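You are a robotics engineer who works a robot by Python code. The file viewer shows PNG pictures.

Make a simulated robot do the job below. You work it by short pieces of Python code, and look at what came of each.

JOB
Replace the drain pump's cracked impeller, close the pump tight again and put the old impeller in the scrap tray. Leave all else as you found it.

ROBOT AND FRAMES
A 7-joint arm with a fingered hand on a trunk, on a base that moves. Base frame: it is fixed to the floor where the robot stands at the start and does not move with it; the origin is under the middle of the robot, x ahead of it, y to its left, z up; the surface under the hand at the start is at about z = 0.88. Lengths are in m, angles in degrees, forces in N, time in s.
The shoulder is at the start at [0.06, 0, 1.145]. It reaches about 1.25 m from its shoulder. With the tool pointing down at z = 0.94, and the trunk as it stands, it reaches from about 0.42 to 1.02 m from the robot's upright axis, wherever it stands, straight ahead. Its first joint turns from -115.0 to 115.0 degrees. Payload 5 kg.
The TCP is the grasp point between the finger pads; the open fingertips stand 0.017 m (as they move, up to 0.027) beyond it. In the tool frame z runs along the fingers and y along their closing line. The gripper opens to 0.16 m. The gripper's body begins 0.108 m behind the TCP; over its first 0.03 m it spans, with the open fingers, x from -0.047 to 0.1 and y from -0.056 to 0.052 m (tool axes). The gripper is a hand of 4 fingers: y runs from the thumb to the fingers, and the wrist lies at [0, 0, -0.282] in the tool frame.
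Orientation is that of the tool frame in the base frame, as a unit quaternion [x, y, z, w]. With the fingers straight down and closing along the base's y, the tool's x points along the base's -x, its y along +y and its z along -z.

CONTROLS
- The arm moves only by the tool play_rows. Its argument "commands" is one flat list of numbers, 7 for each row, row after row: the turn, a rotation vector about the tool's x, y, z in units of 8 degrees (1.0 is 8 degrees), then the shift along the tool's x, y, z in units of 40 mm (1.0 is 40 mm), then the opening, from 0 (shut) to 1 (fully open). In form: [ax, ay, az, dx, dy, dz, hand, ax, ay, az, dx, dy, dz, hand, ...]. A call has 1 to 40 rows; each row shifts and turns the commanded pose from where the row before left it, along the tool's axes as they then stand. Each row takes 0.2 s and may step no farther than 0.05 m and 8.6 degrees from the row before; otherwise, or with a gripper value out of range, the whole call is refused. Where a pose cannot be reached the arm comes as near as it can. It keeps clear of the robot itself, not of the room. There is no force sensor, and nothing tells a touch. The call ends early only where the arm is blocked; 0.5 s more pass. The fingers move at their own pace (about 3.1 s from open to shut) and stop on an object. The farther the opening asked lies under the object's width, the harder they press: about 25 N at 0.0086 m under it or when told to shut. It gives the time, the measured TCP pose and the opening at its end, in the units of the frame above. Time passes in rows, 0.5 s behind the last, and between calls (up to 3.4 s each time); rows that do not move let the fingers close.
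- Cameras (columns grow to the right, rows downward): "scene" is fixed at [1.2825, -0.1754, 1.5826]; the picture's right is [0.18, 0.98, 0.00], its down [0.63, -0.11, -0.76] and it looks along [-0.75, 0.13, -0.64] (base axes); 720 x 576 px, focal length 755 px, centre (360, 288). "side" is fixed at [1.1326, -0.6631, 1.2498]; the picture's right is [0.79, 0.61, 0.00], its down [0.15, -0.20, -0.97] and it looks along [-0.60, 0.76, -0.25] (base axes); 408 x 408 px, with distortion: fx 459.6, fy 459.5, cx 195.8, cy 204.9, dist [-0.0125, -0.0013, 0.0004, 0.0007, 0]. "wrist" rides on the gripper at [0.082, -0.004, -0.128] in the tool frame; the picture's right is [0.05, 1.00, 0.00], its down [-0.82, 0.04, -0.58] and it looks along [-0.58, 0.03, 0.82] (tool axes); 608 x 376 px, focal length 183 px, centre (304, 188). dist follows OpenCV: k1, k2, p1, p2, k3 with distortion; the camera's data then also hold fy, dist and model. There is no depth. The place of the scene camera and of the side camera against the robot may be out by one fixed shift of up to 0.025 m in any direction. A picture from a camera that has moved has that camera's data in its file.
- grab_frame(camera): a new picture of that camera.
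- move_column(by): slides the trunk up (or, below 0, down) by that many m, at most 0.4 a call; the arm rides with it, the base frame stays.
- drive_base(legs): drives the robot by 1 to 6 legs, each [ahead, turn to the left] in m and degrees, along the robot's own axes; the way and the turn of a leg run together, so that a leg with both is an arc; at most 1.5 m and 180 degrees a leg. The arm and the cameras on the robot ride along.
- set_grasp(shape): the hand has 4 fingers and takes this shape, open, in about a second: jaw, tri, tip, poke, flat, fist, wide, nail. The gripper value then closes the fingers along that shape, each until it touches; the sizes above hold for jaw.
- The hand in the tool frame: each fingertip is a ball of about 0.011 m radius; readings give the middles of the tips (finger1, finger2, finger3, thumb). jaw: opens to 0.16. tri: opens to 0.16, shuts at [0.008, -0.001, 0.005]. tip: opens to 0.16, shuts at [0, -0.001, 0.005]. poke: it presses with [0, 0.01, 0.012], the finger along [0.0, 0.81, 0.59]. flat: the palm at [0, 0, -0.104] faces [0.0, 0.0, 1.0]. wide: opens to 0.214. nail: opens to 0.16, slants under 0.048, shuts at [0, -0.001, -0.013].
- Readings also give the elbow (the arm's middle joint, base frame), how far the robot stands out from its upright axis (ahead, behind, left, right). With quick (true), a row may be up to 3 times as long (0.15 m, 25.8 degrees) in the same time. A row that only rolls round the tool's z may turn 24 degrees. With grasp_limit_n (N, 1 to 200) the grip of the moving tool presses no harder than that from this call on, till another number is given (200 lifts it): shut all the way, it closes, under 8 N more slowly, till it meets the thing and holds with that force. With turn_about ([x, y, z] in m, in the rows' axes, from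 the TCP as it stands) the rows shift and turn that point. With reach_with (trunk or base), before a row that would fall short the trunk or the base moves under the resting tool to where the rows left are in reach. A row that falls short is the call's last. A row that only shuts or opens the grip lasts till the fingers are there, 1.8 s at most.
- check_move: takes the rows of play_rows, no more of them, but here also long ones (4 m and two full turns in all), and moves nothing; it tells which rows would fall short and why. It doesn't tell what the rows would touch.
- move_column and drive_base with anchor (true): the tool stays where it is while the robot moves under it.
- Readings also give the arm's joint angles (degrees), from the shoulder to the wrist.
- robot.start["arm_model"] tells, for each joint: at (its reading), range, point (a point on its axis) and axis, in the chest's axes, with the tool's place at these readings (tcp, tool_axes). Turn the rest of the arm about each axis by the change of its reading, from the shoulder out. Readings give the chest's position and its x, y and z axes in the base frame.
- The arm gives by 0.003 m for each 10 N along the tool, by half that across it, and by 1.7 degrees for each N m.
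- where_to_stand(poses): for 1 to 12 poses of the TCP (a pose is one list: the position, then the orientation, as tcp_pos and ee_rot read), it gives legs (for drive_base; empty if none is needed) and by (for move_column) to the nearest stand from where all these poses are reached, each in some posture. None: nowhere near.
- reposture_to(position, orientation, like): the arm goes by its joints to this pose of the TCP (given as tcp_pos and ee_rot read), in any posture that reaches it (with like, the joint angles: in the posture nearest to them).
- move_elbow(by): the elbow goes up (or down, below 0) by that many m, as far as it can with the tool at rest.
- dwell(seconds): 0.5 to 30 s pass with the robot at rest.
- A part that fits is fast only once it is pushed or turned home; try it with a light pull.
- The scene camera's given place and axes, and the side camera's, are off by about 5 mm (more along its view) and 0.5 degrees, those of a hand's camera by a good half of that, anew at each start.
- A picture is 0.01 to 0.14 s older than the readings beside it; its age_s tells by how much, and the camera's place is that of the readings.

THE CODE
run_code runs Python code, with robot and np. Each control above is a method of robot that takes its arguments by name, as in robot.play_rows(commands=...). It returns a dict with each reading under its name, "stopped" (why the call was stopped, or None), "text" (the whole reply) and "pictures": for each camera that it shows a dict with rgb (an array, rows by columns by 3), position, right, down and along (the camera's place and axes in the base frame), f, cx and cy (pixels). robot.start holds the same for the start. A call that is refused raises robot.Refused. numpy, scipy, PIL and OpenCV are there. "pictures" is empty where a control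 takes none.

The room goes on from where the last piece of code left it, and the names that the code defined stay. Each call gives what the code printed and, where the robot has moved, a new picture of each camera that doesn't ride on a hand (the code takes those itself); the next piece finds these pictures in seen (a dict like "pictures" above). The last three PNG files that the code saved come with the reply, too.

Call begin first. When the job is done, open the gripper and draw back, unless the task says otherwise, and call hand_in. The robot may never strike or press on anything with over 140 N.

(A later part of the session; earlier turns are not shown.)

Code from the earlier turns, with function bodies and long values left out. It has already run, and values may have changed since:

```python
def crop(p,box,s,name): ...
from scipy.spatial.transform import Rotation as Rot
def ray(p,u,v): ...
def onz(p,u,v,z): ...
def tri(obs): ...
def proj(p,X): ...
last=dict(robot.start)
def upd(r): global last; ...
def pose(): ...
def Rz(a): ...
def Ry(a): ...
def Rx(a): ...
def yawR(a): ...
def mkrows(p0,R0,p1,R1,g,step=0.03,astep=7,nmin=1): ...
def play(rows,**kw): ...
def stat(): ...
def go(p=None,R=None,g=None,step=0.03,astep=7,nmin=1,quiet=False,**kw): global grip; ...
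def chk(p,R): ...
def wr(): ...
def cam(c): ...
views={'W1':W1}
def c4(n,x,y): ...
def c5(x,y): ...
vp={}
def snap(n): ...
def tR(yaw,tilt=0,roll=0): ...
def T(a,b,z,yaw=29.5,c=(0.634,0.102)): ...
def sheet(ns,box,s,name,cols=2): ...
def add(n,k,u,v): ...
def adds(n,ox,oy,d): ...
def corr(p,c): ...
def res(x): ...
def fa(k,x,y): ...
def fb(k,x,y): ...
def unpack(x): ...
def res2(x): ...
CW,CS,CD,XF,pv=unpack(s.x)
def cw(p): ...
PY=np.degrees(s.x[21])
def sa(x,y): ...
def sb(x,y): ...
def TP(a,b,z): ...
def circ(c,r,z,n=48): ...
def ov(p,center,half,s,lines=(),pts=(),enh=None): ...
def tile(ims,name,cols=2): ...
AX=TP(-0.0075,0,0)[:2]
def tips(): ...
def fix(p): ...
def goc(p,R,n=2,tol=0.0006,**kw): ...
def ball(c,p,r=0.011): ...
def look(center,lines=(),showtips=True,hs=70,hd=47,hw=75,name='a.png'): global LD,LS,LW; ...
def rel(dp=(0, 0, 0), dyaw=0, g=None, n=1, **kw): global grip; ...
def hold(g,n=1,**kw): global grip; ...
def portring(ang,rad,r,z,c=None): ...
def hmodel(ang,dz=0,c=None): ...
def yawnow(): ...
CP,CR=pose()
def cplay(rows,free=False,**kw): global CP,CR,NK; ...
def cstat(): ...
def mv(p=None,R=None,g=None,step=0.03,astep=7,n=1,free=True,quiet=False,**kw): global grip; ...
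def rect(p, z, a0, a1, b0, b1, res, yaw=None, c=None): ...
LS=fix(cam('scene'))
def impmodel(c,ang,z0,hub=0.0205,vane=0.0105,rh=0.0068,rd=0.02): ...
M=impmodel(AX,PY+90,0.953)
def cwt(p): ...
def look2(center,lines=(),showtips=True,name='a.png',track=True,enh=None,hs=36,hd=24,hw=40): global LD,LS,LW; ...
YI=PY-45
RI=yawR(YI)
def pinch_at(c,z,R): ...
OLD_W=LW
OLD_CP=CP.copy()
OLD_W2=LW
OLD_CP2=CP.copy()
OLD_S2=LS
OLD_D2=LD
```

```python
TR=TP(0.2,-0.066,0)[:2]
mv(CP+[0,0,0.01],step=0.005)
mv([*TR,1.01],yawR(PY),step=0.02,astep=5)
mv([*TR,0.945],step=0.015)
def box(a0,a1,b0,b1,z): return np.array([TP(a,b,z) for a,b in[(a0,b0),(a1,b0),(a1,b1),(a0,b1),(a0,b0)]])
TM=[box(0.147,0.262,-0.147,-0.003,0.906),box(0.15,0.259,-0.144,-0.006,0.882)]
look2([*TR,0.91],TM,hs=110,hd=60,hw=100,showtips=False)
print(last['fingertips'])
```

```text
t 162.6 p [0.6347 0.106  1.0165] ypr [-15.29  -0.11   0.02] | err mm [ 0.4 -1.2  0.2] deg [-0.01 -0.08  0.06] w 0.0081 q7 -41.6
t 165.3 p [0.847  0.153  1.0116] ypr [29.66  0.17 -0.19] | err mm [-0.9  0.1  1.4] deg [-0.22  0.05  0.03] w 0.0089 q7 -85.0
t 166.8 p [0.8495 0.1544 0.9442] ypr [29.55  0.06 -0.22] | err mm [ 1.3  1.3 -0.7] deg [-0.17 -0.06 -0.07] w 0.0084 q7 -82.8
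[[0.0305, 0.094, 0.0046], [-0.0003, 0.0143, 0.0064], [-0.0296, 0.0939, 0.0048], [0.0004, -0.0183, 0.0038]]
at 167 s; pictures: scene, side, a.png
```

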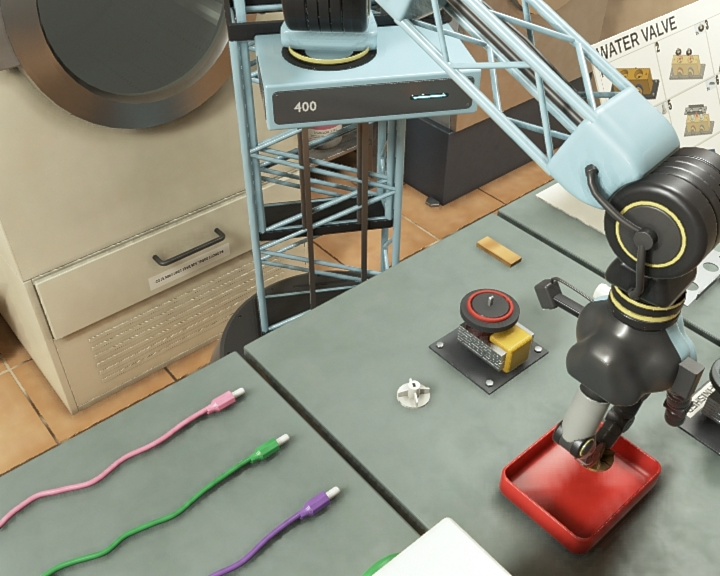

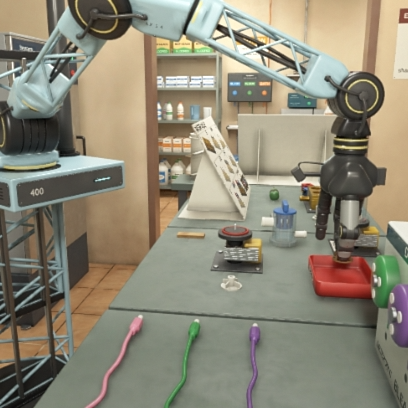

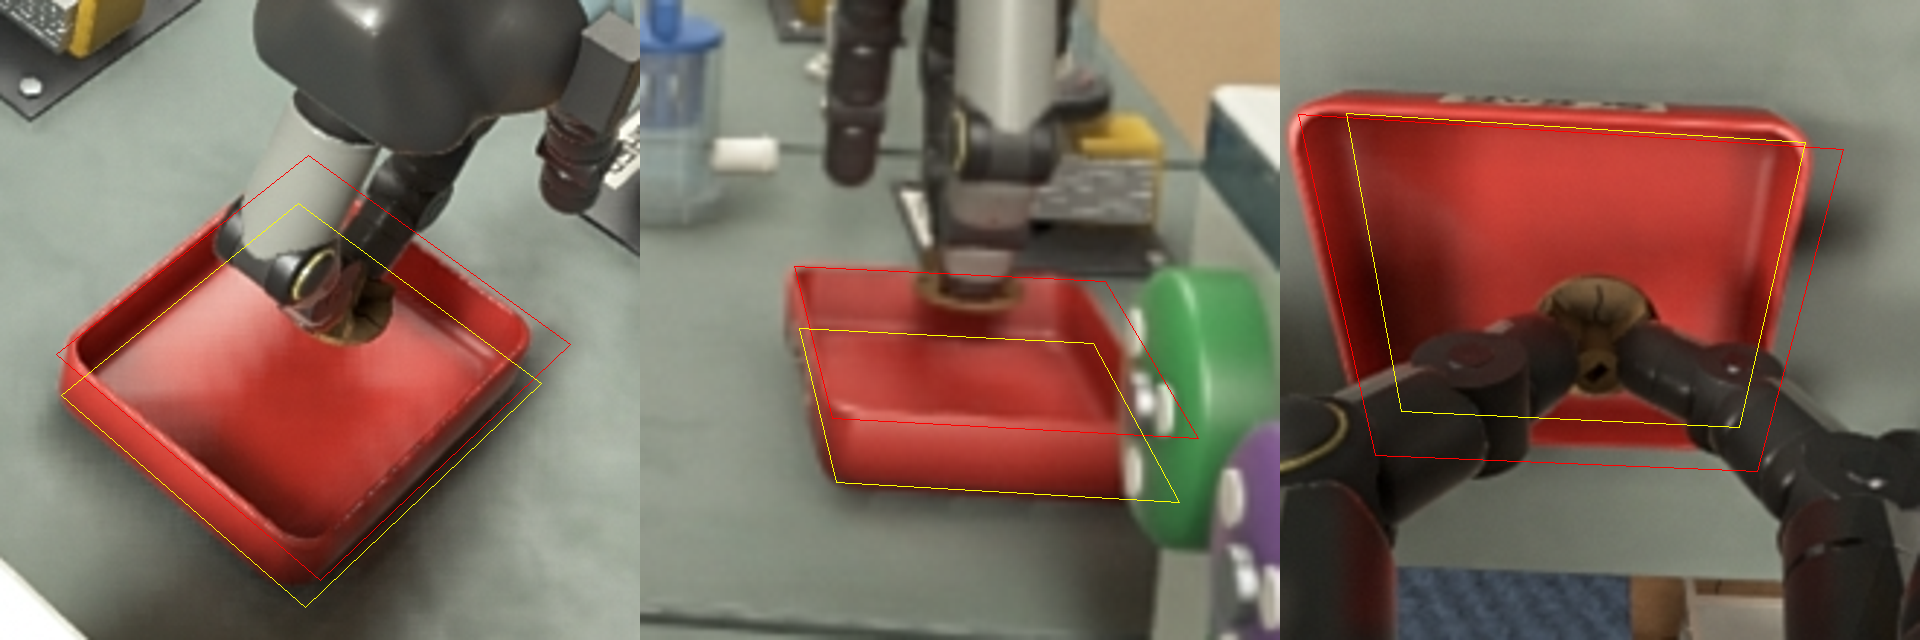

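```python
TR=TP(0.197,-0.071,0)[:2]
mv([*TR,0.925],step=0.008)
mv([*TR,0.909],step=0.004)
for i in range(4):
    mv(CP-[0,0,0.0013],free=False,n=2)
    if pose()[0][2]-CP[2]>0.002: break
look2([*TR,0.90],[circ(TR,0.02,0.884)],hs=80,hd=50,hw=70,showtips=False)
```

```text
t 167.8 p [0.8482 0.1486 0.9244] ypr [29.55  0.06 -0.22] | err mm [ 0.2  1.4 -0.5] deg [-0.15 -0.05 -0.06] w 0.0084 q7 -82.8
t 169.1 p [0.8477 0.1481 0.9089] ypr [29.55 -0.02 -0.36] | err mm [-0.2  0.9 -0.1] deg [-0.2  -0.17 -0.06] w 0.0084 q7 -82.5
t 169.7 p [0.8478 0.147  0.9079] ypr [29.55 -0.02 -0.36] | err mm [-0.1 -0.2  0.2] deg [-0.2  -0.17 -0.06] w 0.0084 q7 -82.5
t 170.5 p [0.8487 0.1468 0.9069] ypr [29.55 -0.02 -0.36] | err mm [ 0.8 -0.4  0.5] deg [-0.2  -0.17 -0.06] w 0.0084 q7 -82.5
t 171.2 p [0.8481 0.1483 0.9074] ypr [29.55 -0.02 -0.36] | err mm [0.2 1.1 2.3] deg [-0.2  -0.17 -0.06] w 0.0083 q7 -82.5
at 171 s; pictures: scene, side, a.png
```

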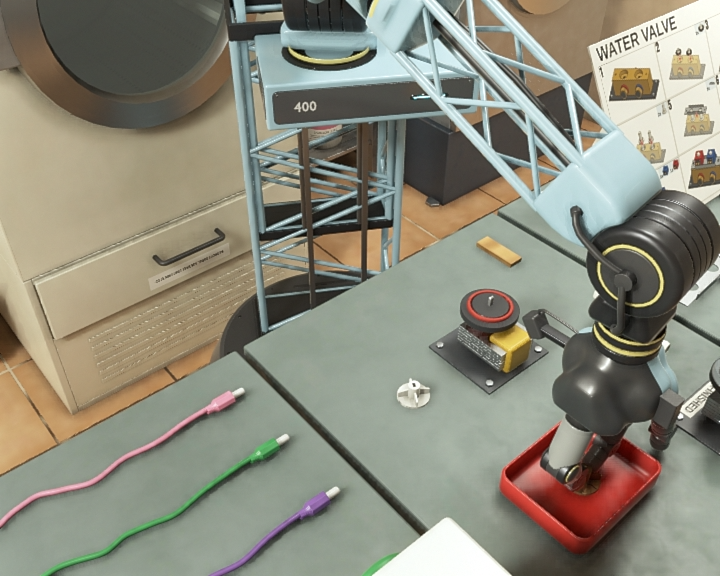

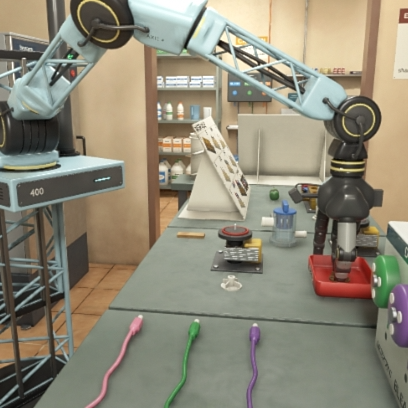

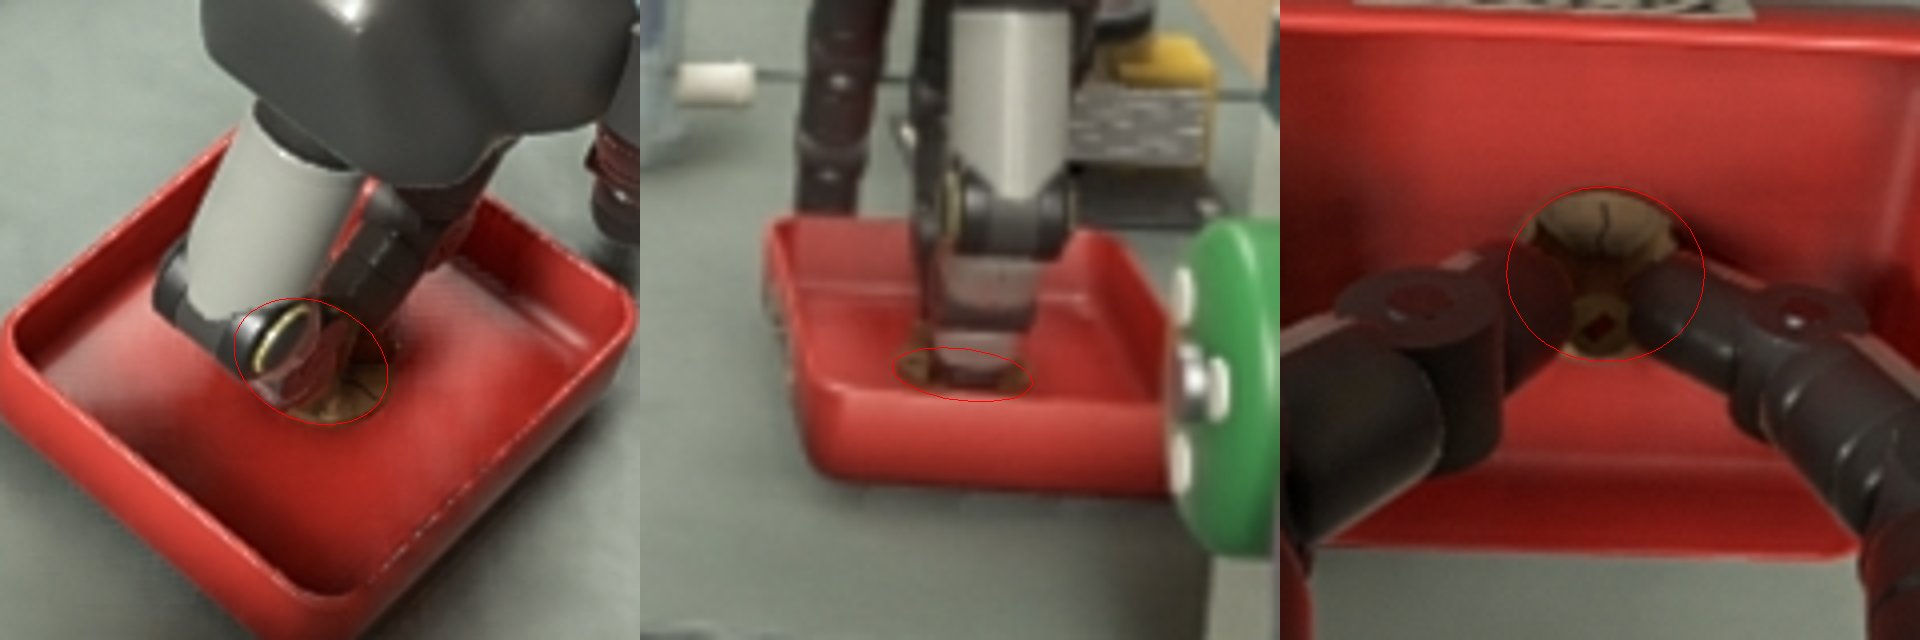

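```python
hold(0.17,3)
mv([*TR,0.94],step=0.008)
mv([*TR,1.02],step=0.02)
tv={}
def snapt(n):
    tv[n]=cwt(wr()); return tv[n]
mv(T(0.06,0,1.02,PY,AX),yawR(PY))
mv(T(0.06,0,0.99,PY,AX),yawR(PY),step=0.015); snapt('S1')
mv(T(0.045,0,0.99,YI,AX),RI); snapt('S2')
mv(T(0.045,0,1.02,YI,AX),RI)
NI=XF['imp'][:2].copy()
mv(T(0.06,0,1.02,-60,NI),yawR(-60))
print(chk(T(0.0,0,0.92,-135,NI),yawR(-135)))
mv(T(0.06,0,0.96,-60,NI),yawR(-60),step=0.02); snapt('N0')
sh=lambda ang:[np.array([[*AX,0.9645]]*5)+Rz(ang).apply(np.array([(1,1,0),(1,-1,0),(-1,-1,0),(-1,1,0),(1,1,0)])*[0.0027,0.0015,0]),circ(AX,0.0255,0.952)]
tile([ov(tv[n],[*AX,0.96],36,8,sh(PY+90),enh=(0,200)) for n in ['S1','S2']]+[ov(tv['N0'],[*NI,0.89],30,9.6,impmodel(NI,0,0.880))],'a.png',3)
```

```text
t 173.4 p [0.8481 0.1484 0.907 ] ypr [29.55 -0.02 -0.36] w 0.0283 q [14.3, 58.2, 44.3, 77.7, -43.1, 61.2, -82.5]
[[0.03, 0.1192, -0.0107], [-0.0008, 0.0235, 0.0054], [-0.0304, 0.1216, -0.0118], [-0.0003, -0.0261, 0.0039]]
t 174.9 p [0.8467 0.147  0.941 ] ypr [29.55 -0.02 -0.36] | err mm [-1.1 -0.   0.9] deg [-0.17 -0.15 -0.05] w 0.0283 q7 -83.4
t 176.3 p [0.8489 0.1476 1.0204] ypr [29.55 -0.02 -0.36] | err mm [0.9 0.5 0.3] deg [-0.15 -0.13 -0.04] w 0.0283 q7 -85.1
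t 177.9 p [0.6856 0.1373 1.0199] ypr [29.91 -0.08 -0.14] | err mm [-1.4 -0.  -0.1] deg [-0.07 -0.12  0.25] w 0.0283 q7 -78.3
t 178.8 p [0.6881 0.138  0.99  ] ypr [29.91  0.    0.  ] | err mm [0.8 0.6 0. ] deg [-0.   -0.    0.25] w 0.0283 q7 -77.0
t 180.6 p [0.6787 0.0962 0.9892] ypr [-15.29  -0.08   0.24] | err mm [ 0.2  0.4 -0.7] deg [ 0.19 -0.13  0.08] w 0.0283 q7 -41.7
t 181.4 p [0.6787 0.0962 1.02  ] ypr [-15.17  -0.21   0.14] | err mm [0.2 0.4 0. ] deg [ 0.07 -0.21  0.18] w 0.0283 q7 -43.6
t 183.3 p [ 0.7292 -0.0519  1.0208] ypr [-60.     0.45  -0.13] | err mm [-0.  -0.   0.7] deg [ 0.29  0.3  -0.  ] w 0.0283 q7 -18.7
every row is in reach
fingertips at the last pose, as now bent (base frame): [[0.806, -0.063, 0.93], [0.717, -0.018, 0.913], [0.768, -0.11, 0.935], [0.682, 0.018, 0.915]]
t 184.5 p [ 0.73   -0.0515  0.9598] ypr [-59.85   0.45  -0.13] | err mm [ 0.7  0.3 -0.2] deg [0.29 0.3  0.14] w 0.0283 q7 -17.1
at 184 s; pictures: scene, side, a.png
```

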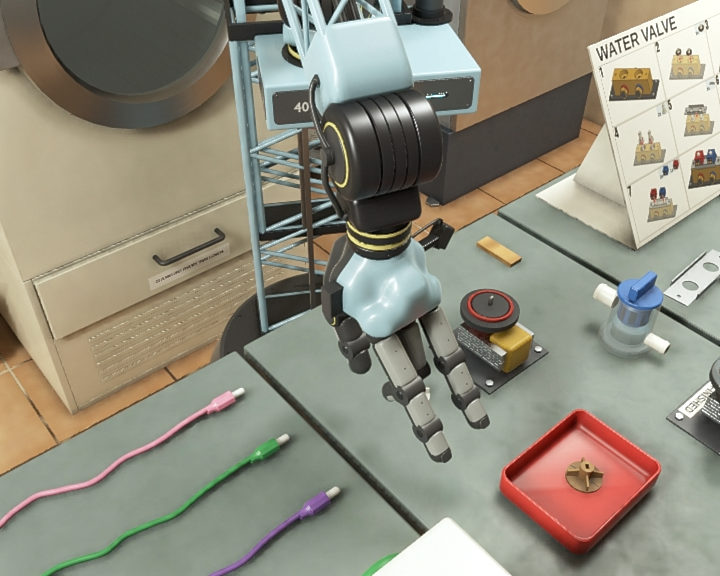

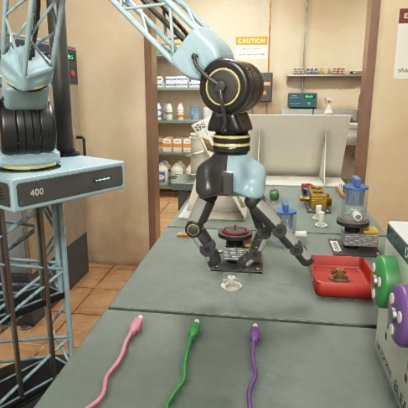

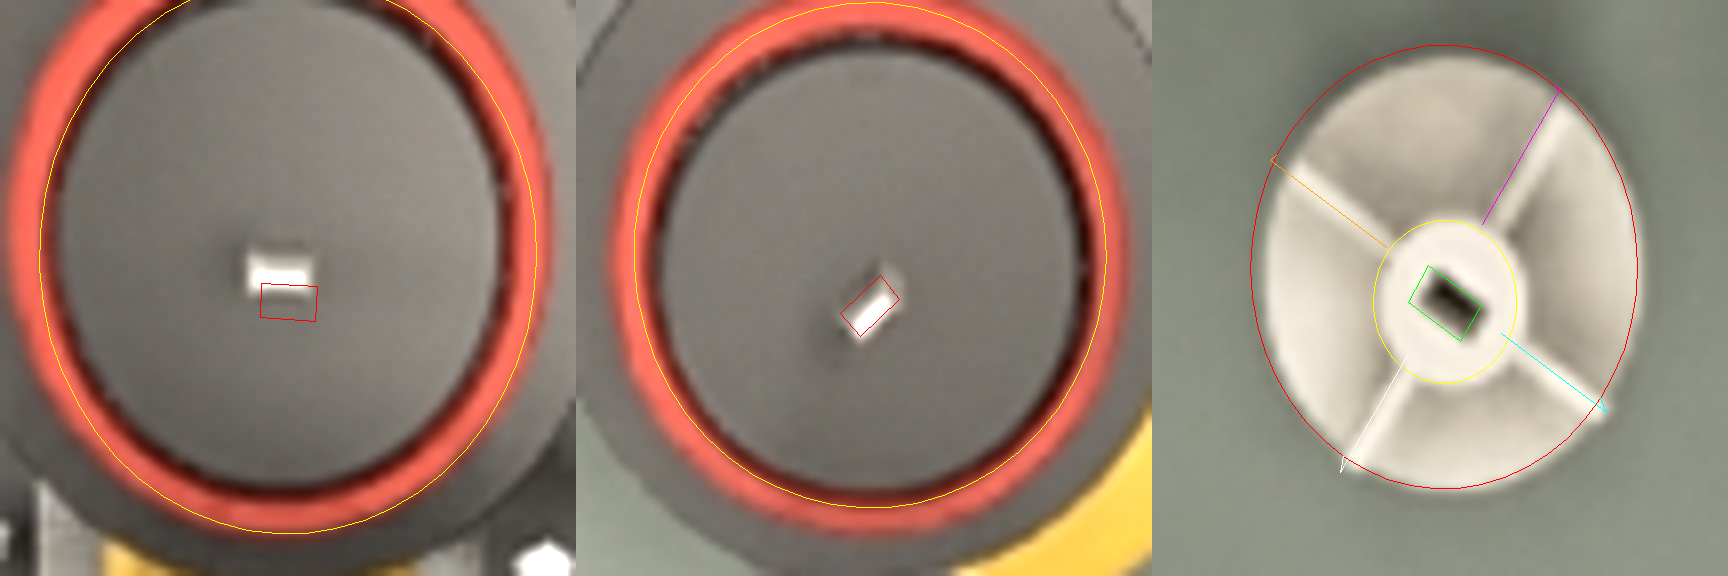

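```python
_p=np.array(robot.start['tcp_pos']);_R=Rot.from_quat(robot.start['ee_rot']);_w=robot.start['pictures']['wrist']
MOUNT={'position':_R.inv().apply(_w['position']-_p),**{k:_R.inv().apply(_w[k]) for k in('right','down','along')}}
print(MOUNT)
def camat(p,P,R):
    q=dict(p);q['position']=P+R.apply(MOUNT['position'])
    for k in('right','down','along'): q[k]=R.apply(MOUNT[k])
    return corr(q,CW)
def cwt(p): return camat(p,CP,CR)
def settle(): upd(robot.dwell(seconds=0.5))
RN=yawR(-135)
mv(T(0.06,0,0.96,-135,NI),RN); 
mv(T(0.055,0,0.925,-135,NI),RN,step=0.015); settle(); snapt('N1'); cstat()
mv(T(0.0,0,0.925,-135,NI),RN,step=0.015); settle(); snapt('N2'); cstat()
tile([ov(tv[n],[*NI,0.89],36,9,impmodel(NI,0,0.880)) for n in ['N1','N2']],'a.png',3)
```

```text
{'position': array([ 0.0824, -0.003 , -0.1279]), 'right': array([0.0492, 0.9988, 0.0011]), 'down': array([-0.8162,  0.0409, -0.5763]), 'along': array([-0.5757,  0.0274,  0.8172])}
t 187.2 p [ 0.6557 -0.0432  0.9601] ypr [-134.82   -0.06   -0.15] | err mm [-0.9 -0.8  0.1] deg [0.05 0.13 0.16] w 0.0283 q7 47.7
t 188.3 p [ 0.6597 -0.0395  0.9251] ypr [-134.72    0.09   -0.21] | err mm [-0.5 -0.6  0.1] deg [0.19 0.08 0.25] w 0.0283 q7 48.3
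t 188.8 p [ 0.66   -0.0397  0.925 ] ypr [-134.72    0.04   -0.11] | err mm [-0.2 -0.8 -0. ] deg [0.08 0.03 0.25] w 0.0283 q7 48.3
t 189.9 p [0.7002 0.0002 0.9251] ypr [-134.72   -0.17   -0.19] | err mm [0.9 0.1 0.1] deg [0.02 0.22 0.25] w 0.0283 q7 51.8
t 190.4 p [0.6998 0.     0.9254] ypr [-134.72    0.04   -0.11] | err mm [ 0.5 -0.1  0.4] deg [0.1  0.01 0.25] w 0.0283 q7 51.7
at 190 s; pictures: scene, side, a.png
```

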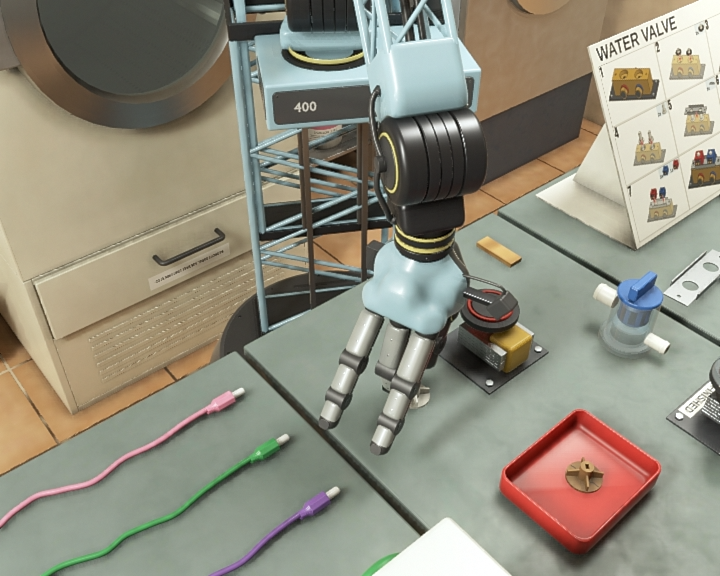

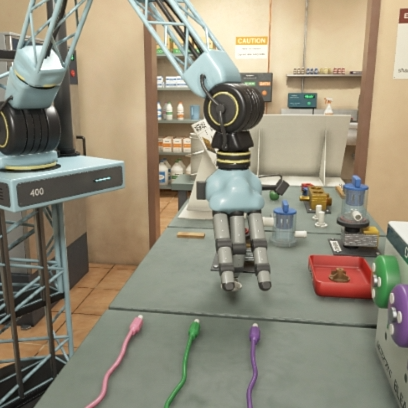

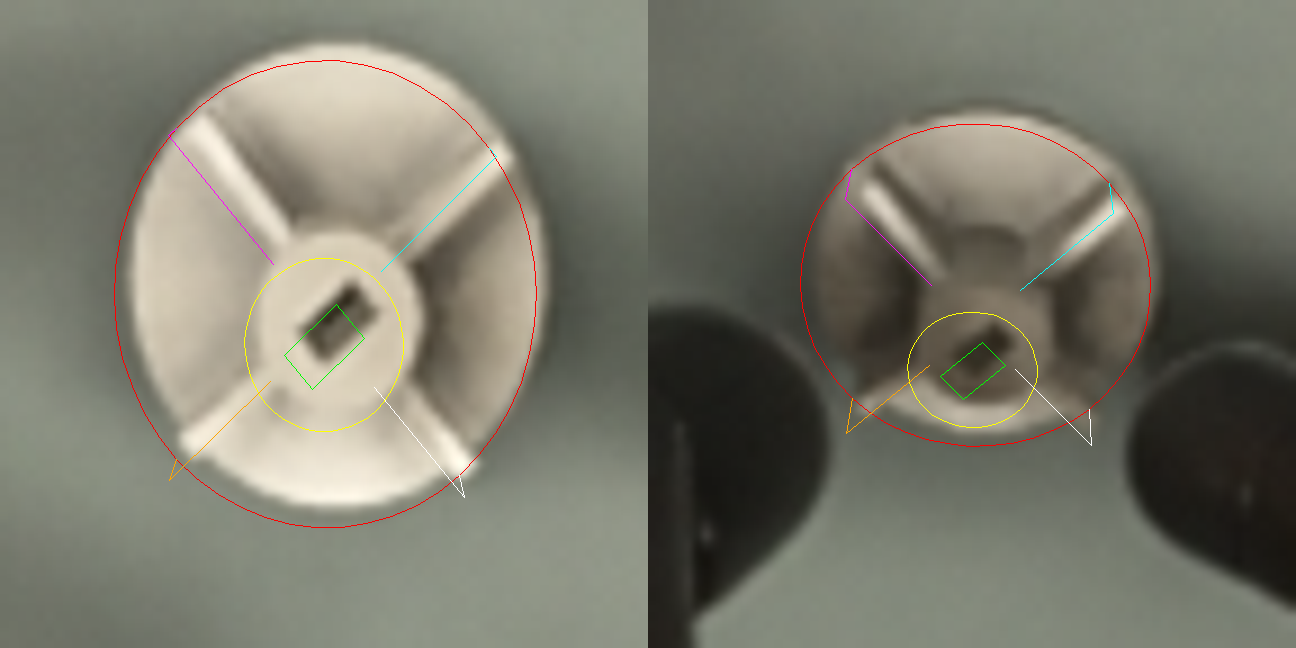

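```python
ms=[]
for n in views:
    if n in vp:
        p,R=vp[n]; ms.append(np.r_[R.inv().apply(views[n]['position']-p),R.inv().apply(views[n]['along']),R.inv().apply(views[n]['right'])])
ms=np.array(ms);print(ms.round(4));print(np.median(ms,0))
m=np.median(ms,0);MOUNT['position']=m[:3];MOUNT['along']=m[3:6]/np.linalg.norm(m[3:6]);MOUNT['right']=m[6:]/np.linalg.norm(m[6:]);MOUNT['down']=np.cross(MOUNT['along'],MOUNT['right'])
def darkc(p,uv,rad=5):
    g=p['rgb'].astype(float).sum(2);u0,v0=uv
    for it in range(3):
        ys,xs=np.mgrid[int(v0)-rad-1:int(v0)+rad+2,int(u0)-rad-1:int(u0)+rad+2]
        m=(xs+.5-u0)**2+(ys+.5-v0)**2<rad**2; a=g[ys,xs]
        hi=np.percentile(a[m],65);lo=a[m].min();w=np.clip(hi-0.25*(hi-lo)-a,0,None)*m
        u0,v0=((xs+.5)*w).sum()/w.sum(),((ys+.5)*w).sum()/w.sum()
    return np.array([u0,v0])
def toolpt(p,uv,zt):
    q=camat(p,np.zeros(3),Rot.identity()); return onz(q,*uv,zt)
uv=darkc(OLD_W,proj(OLD_W,[*AX,0.9735])+[-1.2,-1]);print('old',uv,toolpt(OLD_W,uv,OLD_CP[2]-0.9735)); OLD_UV=uv
uv=darkc(OLD_W2,OLD_UV+[0,-1]);print('old free',uv,toolpt(OLD_W,uv,OLD_CP[2]-0.9735))
for n,P in (('N1',T(0.055,0,0.925,-135,NI)),('N2',T(0,0,0.925,-135,NI))):
    uv=darkc(tv[n],proj(tv[n],[*NI,0.9005])+[1.3,-2.2]); t=toolpt(tv[n],uv,0.925-0.9005);print(n,uv,t,P+RN.apply(t))
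```

```text
[[ 0.0844 -0.0041 -0.127  -0.5762  0.0297  0.8168  0.0532  0.9985  0.0012]
 [ 0.0822 -0.0032 -0.1292 -0.5731  0.0297  0.819   0.0503  0.9987 -0.0011]
 [ 0.0809 -0.0046 -0.1265 -0.5789  0.0288  0.8149  0.0545  0.9985  0.0034]
 [ 0.0819 -0.0032 -0.1274 -0.5758  0.0298  0.817   0.0533  0.9986  0.0011]
 [ 0.0814 -0.0035 -0.1263 -0.5795  0.0265  0.8144  0.0503  0.9988  0.0033]
 [ 0.0814 -0.0033 -0.1276 -0.5761  0.0319  0.8167  0.0579  0.9984  0.0019]
 [ 0.083  -0.0044 -0.127  -0.5754  0.0298  0.8172  0.0499  0.9987 -0.0013]
 [ 0.0809 -0.0041 -0.1281 -0.5752  0.0313  0.8174  0.0566  0.9984  0.0015]
 [ 0.0818 -0.0037 -0.1285 -0.5776  0.0289  0.8157  0.0524  0.9987  0.0018]
 [ 0.0823 -0.0049 -0.1275 -0.5776  0.0307  0.8156  0.0511  0.9987 -0.0013]
 [ 0.0828 -0.004  -0.1291 -0.576   0.0282  0.8169  0.0494  0.9987  0.0003]
 [ 0.0802 -0.0035 -0.1282 -0.5762  0.03    0.8167  0.0522  0.9987  0.0002]
 [ 0.0825 -0.0055 -0.1288 -0.5755  0.0302  0.8173  0.053   0.9986  0.0005]
 [ 0.081  -0.0055 -0.1274 -0.5766  0.0313  0.8164  0.0518  0.9987 -0.0018]]
[ 0.0819 -0.004  -0.1276 -0.5761  0.0298  0.8167  0.0523  0.9987  0.0008]
old [299.5161 176.1367] [0.0009 0.     0.0007]
old free [299.2628 176.2076] [ 0.0008 -0.0002  0.0007]
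N1 [303.5249  97.6101] [0.0567 0.0002 0.0245] [0.7006 0.0011 0.9005]
N2 [300.1052 162.1289] [0.0017 0.0001 0.0245] [0.7005 0.0012 0.9005]
at 190 s; pictures: none, as the robot has not moved
```

```python
NI=np.array([0.7005,0.0012])
pg=np.array([*NI,0.9015])-RN.apply([0.0005,0,0])
mv([*pg[:2],0.91],RN,step=0.005)
mv(pg,RN,step=0.003); settle(); cstat()
w=wr();uv=darkc(w,OLD_UV);print(uv,toolpt(w,uv,0.0007))
ims=[ov(w,(300,165),40,8,enh=(0,200))]
hold(0.0,6,grasp_limit_n=5); hold(0.0,4)
w=wr();uv=darkc(w,OLD_UV);print(uv,toolpt(w,uv,0.0007));ims.append(ov(w,(300,165),40,8,enh=(0,200)))
hold(0.0,5,grasp_limit_n=200); hold(0.0,3);cstat()
w=wr();uv=darkc(w,OLD_UV);print(uv,toolpt(w,uv,0.0007));ims.append(ov(w,(300,165),40,8,enh=(0,200)))
ims.append(ov(OLD_W,(300,165),40,8,enh=(0,140)))
tile(ims,'a.png',2)
```

```text
t 191.5 p [0.6995 0.001  0.9106] ypr [-134.72    0.09   -0.21] | err mm [-0.6  0.1  0.5] deg [0.19 0.08 0.25] w 0.0283 q7 52.0
t 192.3 p [0.7005 0.0011 0.9009] ypr [-134.72    0.09   -0.21] | err mm [ 0.3  0.2 -0.5] deg [0.19 0.08 0.25] w 0.0283 q7 52.1
t 192.8 p [0.7004 0.0009 0.9012] ypr [-134.72    0.04   -0.11] | err mm [ 0.2  0.  -0.2] deg [0.08 0.03 0.25] w 0.0283 q7 52.1
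[299.9925 176.9158] [0.0001 0.0005 0.0007]
t 195.1 p [0.7004 0.0009 0.9012] ypr [-134.72    0.04   -0.11] w 0.0136 q [6.9, 36.2, 9.0, 106.9, -8.7, 37.5, 52.1]
[[0.0303, 0.1037, 0.0002], [0.0004, 0.0164, 0.0048], [-0.0303, 0.1003, 0.0011], [0.0, -0.0179, 0.0039]]
t 196.1 p [0.7004 0.0009 0.9012] ypr [-134.72    0.04   -0.11] w 0.0136 q [6.9, 36.2, 9.0, 106.9, -8.7, 37.5, 52.1]
[[0.0304, 0.1004, 0.0019], [0.0004, 0.0164, 0.0048], [-0.0293, 0.1002, 0.0022], [0.0, -0.0179, 0.0039]]
[299.9141 177.3914] [-0.0003  0.0004  0.0007]
t 197.2 p [0.7004 0.0009 0.9012] ypr [-134.72    0.04   -0.11] w 0.0122 q [6.9, 36.2, 9.0, 106.9, -8.7, 37.5, 52.1]
[[0.0303, 0.0956, 0.0043], [-0.0006, 0.0136, 0.0051], [-0.0303, 0.0944, 0.0047], [0.0, -0.0179, 0.0039]]
t 197.9 p [0.7004 0.0009 0.9012] ypr [-134.72    0.04   -0.11] w 0.0122 q [6.9, 36.2, 9.0, 106.9, -8.7, 37.5, 52.1]
[[0.0303, 0.0956, 0.0043], [-0.0006, 0.0136, 0.0051], [-0.0303, 0.0944, 0.0047], [-0.0001, -0.0167, 0.0032]]
t 197.9 p [0.7004 0.0009 0.9012] ypr [-134.72    0.04   -0.11] | err mm [ 0.2  0.  -0.2] deg [0.08 0.03 0.25] w 0.0122 q7 52.1
[297.9078 178.2256] [-0.0013 -0.0012  0.0007]
at 198 s; pictures: scene, side, a.png
```

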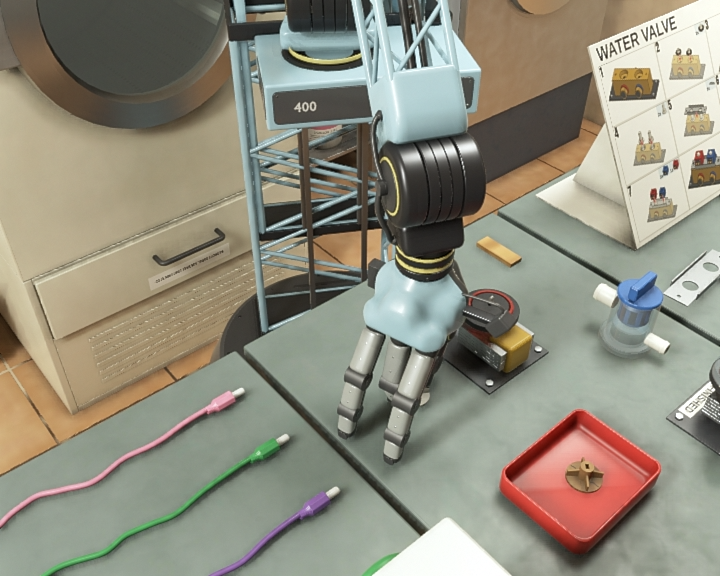

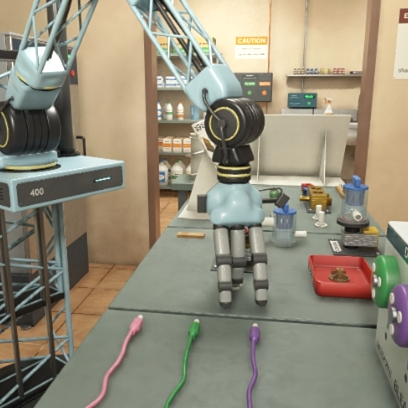

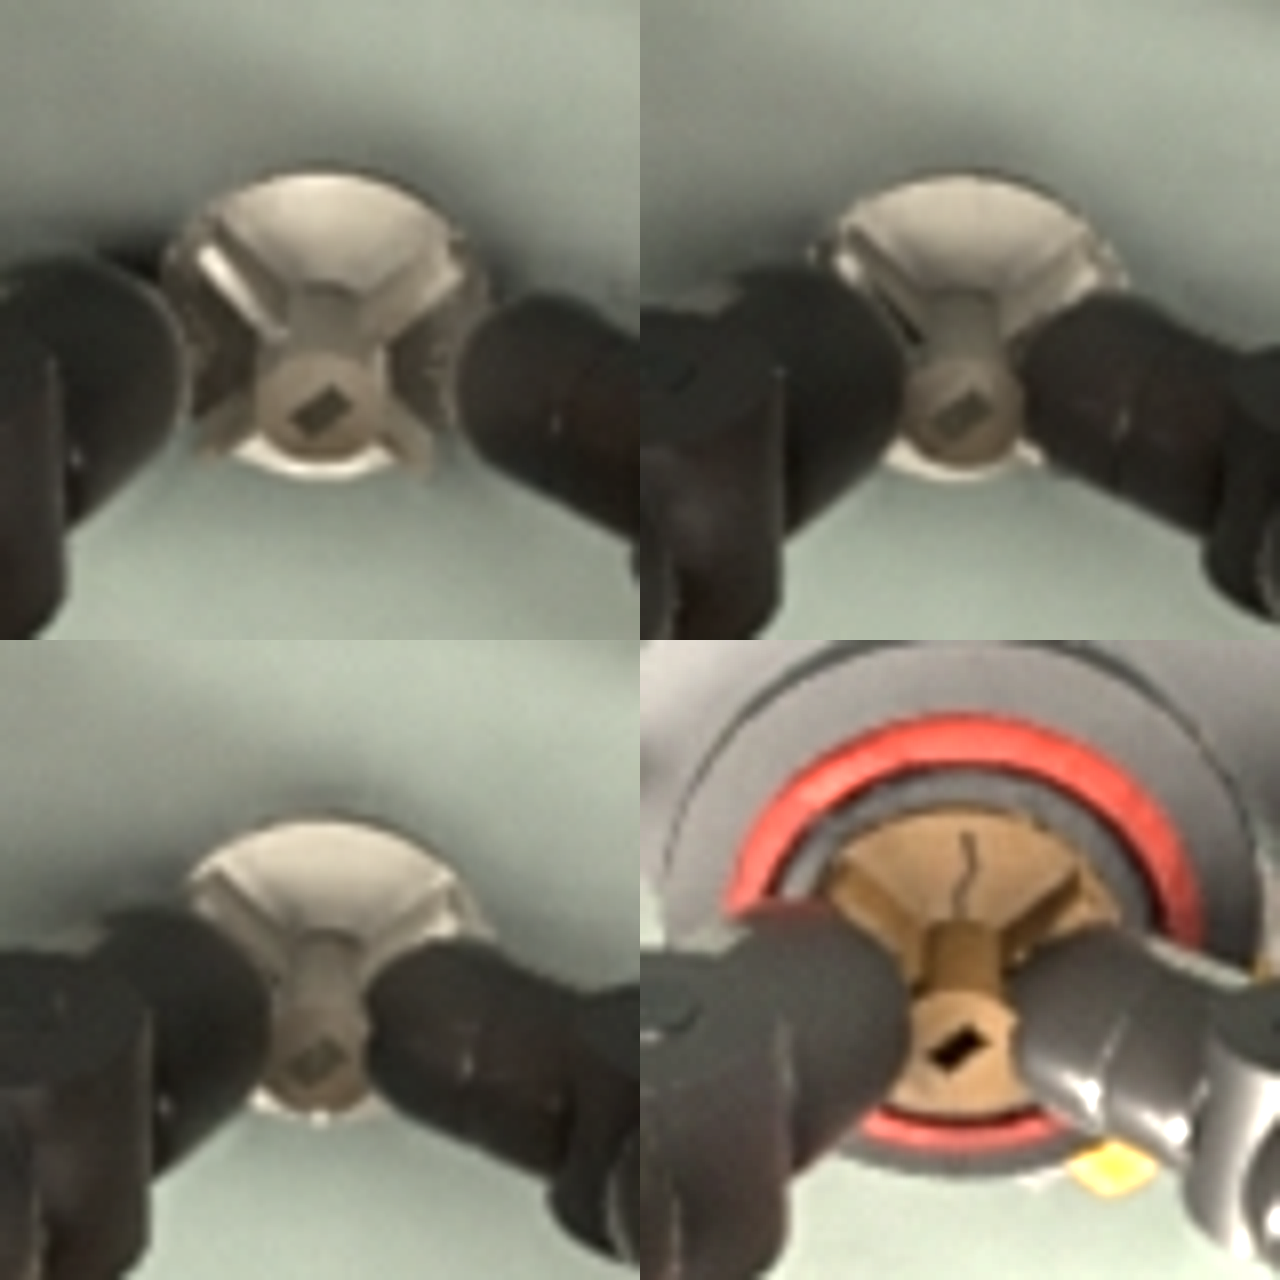

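```python
mv(CP+[0,0,0.012],step=0.004)
mv([CP[0],CP[1],1.02],step=0.015)
mv([CP[0],CP[1],1.02],RI,astep=6)
mv([*OLD_CP2[:2],1.02],RI,step=0.015)
mv(OLD_CP2,RI,step=0.005); settle(); cstat()
print(last['fingertips'])
MM=impmodel(AX,PY+90,0.953+CP[2]-OLD_CP[2]-0.001)
look2([*AX,0.985],MM[:3],name='a.png',showtips=False,enh=(0,255),hs=36,hd=24,hw=36)
tile([ov(p,[*AX,0.985],h,320/h,MM[:3],enh=e) for p,h,e in((OLD_S2,36,None),(OLD_D2,24,None),(camat(OLD_W2,OLD_CP2,RI),36,(0,160)))],'b.png',3)
```

```text
t 199.0 p [0.7008 0.0005 0.9137] ypr [-134.72    0.04   -0.11] | err mm [ 0.5 -0.3  0.2] deg [0.07 0.03 0.22] w 0.0122 q7 52.5
t 201.0 p [0.699  0.0006 1.0185] ypr [-134.72    0.09   -0.21] | err mm [-1.1 -0.2 -1.3] deg [0.15 0.06 0.19] w 0.0123 q7 50.4
t 205.5 p [0.699  0.0008 1.019 ] ypr [-15.51  -0.02  -0.11] | err mm [-1.  -0.  -0.9] deg [-0.1   0.01 -0.12] w 0.0123 q7 -53.6
t 207.7 p [0.6364 0.1081 1.0198] ypr [-15.63  -0.14  -0.21] | err mm [ 1.8  0.6 -0.2] deg [-0.21 -0.07 -0.22] w 0.0111 q7 -42.6
t 208.7 p [0.6362 0.1067 1.0066] ypr [-15.63  -0.03  -0.23] | err mm [ 1.7 -0.6  0.3] deg [-0.2   0.03 -0.22] w 0.0114 q7 -42.0
t 209.2 p [0.6361 0.1069 1.0068] ypr [-15.63  -0.03  -0.23] | err mm [ 1.6 -0.4  0.5] deg [-0.2   0.03 -0.22] w 0.0117 q7 -42.0
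[[0.0303, 0.0956, 0.0043], [0.0, 0.0145, 0.0056], [-0.0303, 0.0944, 0.0047], [-0.0001, -0.0136, 0.0022]]
at 209 s; pictures: scene, side, a.png, b.png
```

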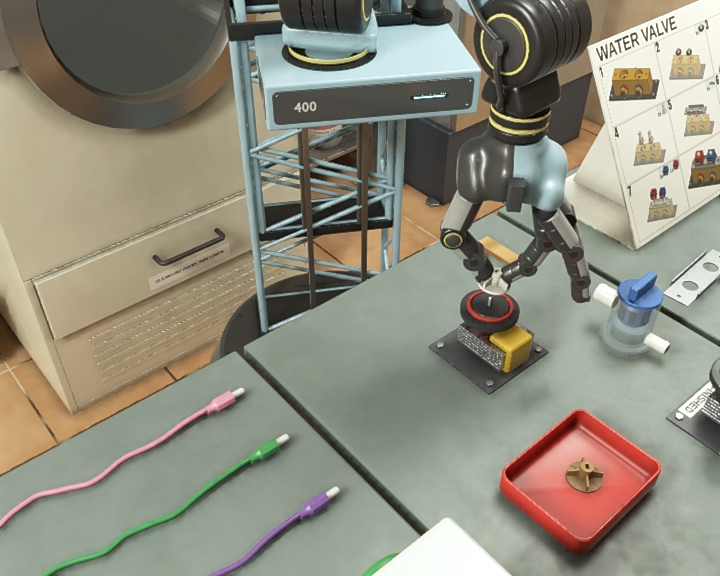

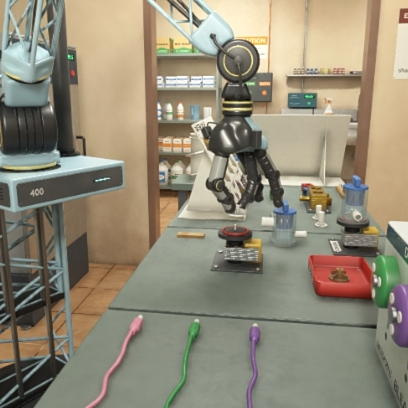

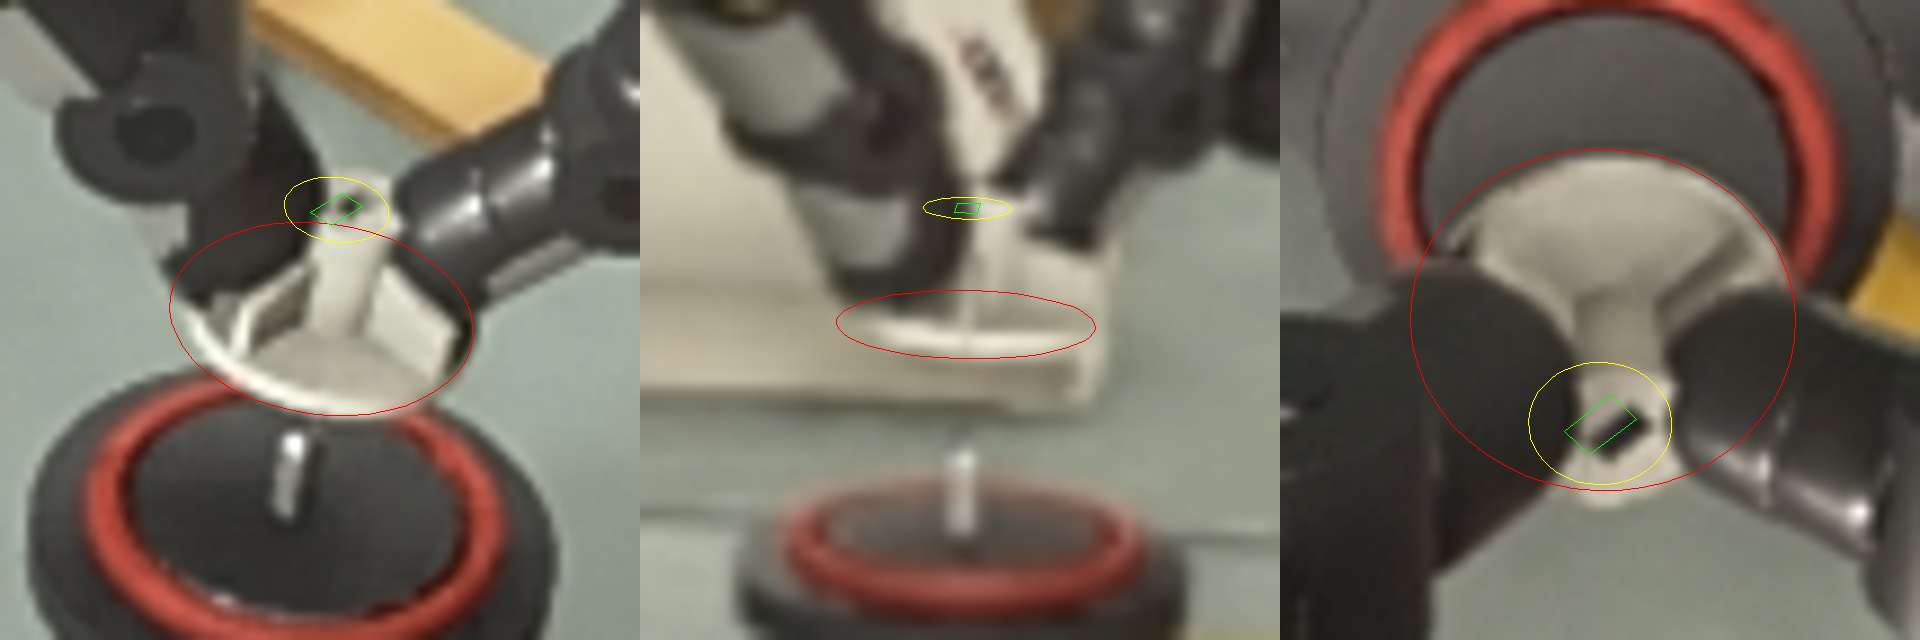

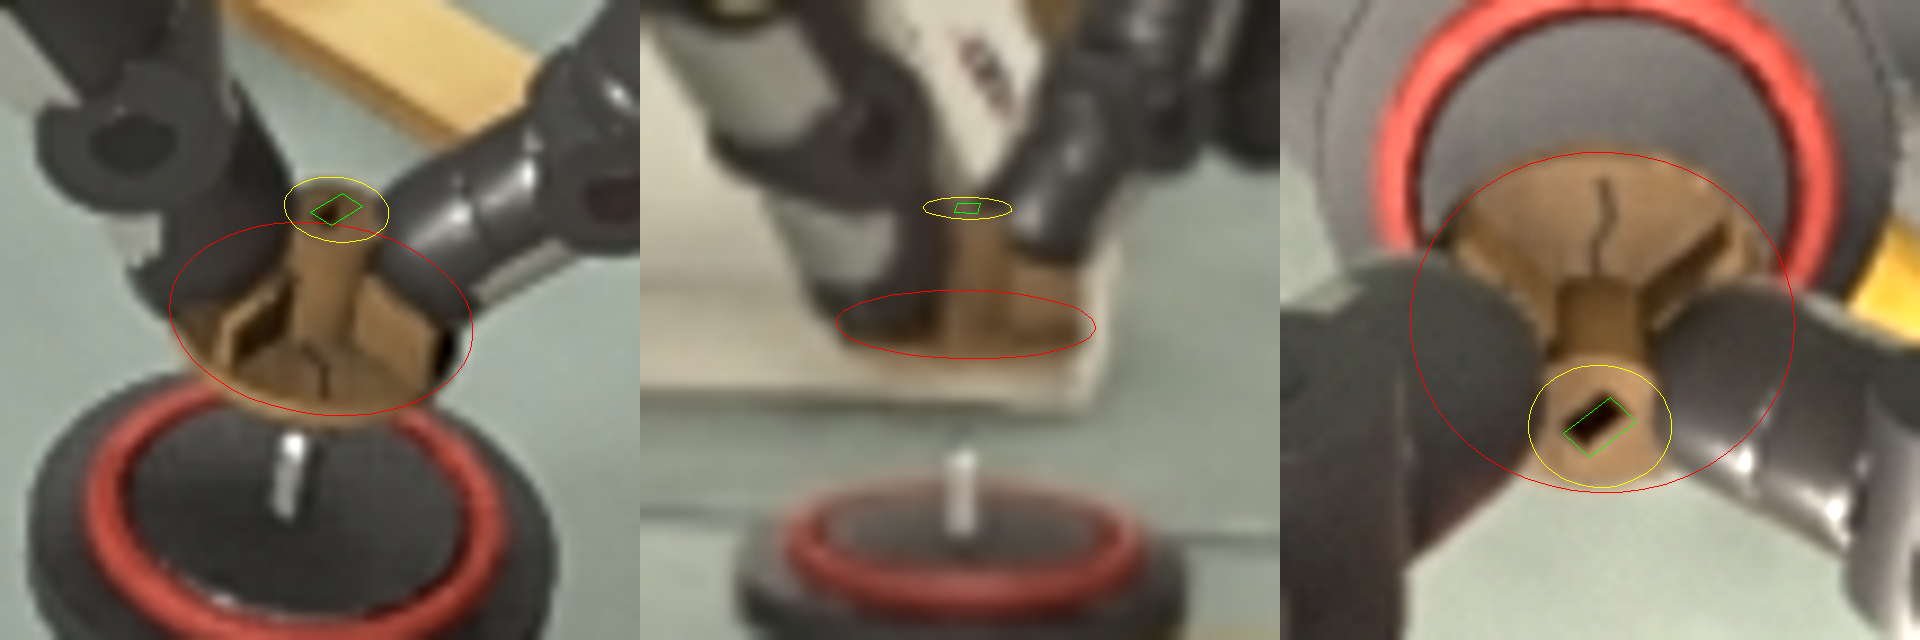

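```python
def impm(C,ang,tilt=(0,0),rd=0.0195):
    # C: centre of the disc's underside
    R=Rot.from_rotvec(np.radians([tilt[0],tilt[1],0]))
    L=impmodel((0,0),ang,0,hub=0.0215,vane=0.0115,rd=rd); L[0]=circ((0,0),rd,0.0025)
    L.insert(3,circ((0,0),rd,0.0))
    return [R.apply(l)+C for l in L]
mv(CP+RI.apply([0.0008,-0.002,0])+[0,0,-0.014],step=0.004); settle(); cstat(); print(last['fingertips'])
zb=0.952+CP[2]-OLD_CP[2]+0.001;print(zb)
look2([*AX,0.972],impm(np.array([*AX,zb]),PY+90),name='a.png',showtips=False,hs=30,hd=20,hw=32)
tile([ov(p,[*AX,0.972],h,320/h) for p,h in((LS,30),(LD,20),(LW,32))],'b.png',3)
```

```text
t 210.4 p [0.6323 0.1066 0.9918] ypr [-15.63  -0.03  -0.23] | err mm [-0.8  0.9 -0.5] deg [-0.17  0.02 -0.19] w 0.0113 q7 -41.3
t 210.9 p [0.6326 0.1064 0.9916] ypr [-15.63  -0.03  -0.23] | err mm [-0.5  0.7 -0.7] deg [-0.17  0.02 -0.19] w 0.0113 q7 -41.3
[[0.0303, 0.0956, 0.0043], [0.0, 0.0145, 0.0056], [-0.0303, 0.0944, 0.0047], [-0.0001, -0.0136, 0.0022]]
0.9710922607421876
at 211 s; pictures: scene, side, a.png, b.png
```

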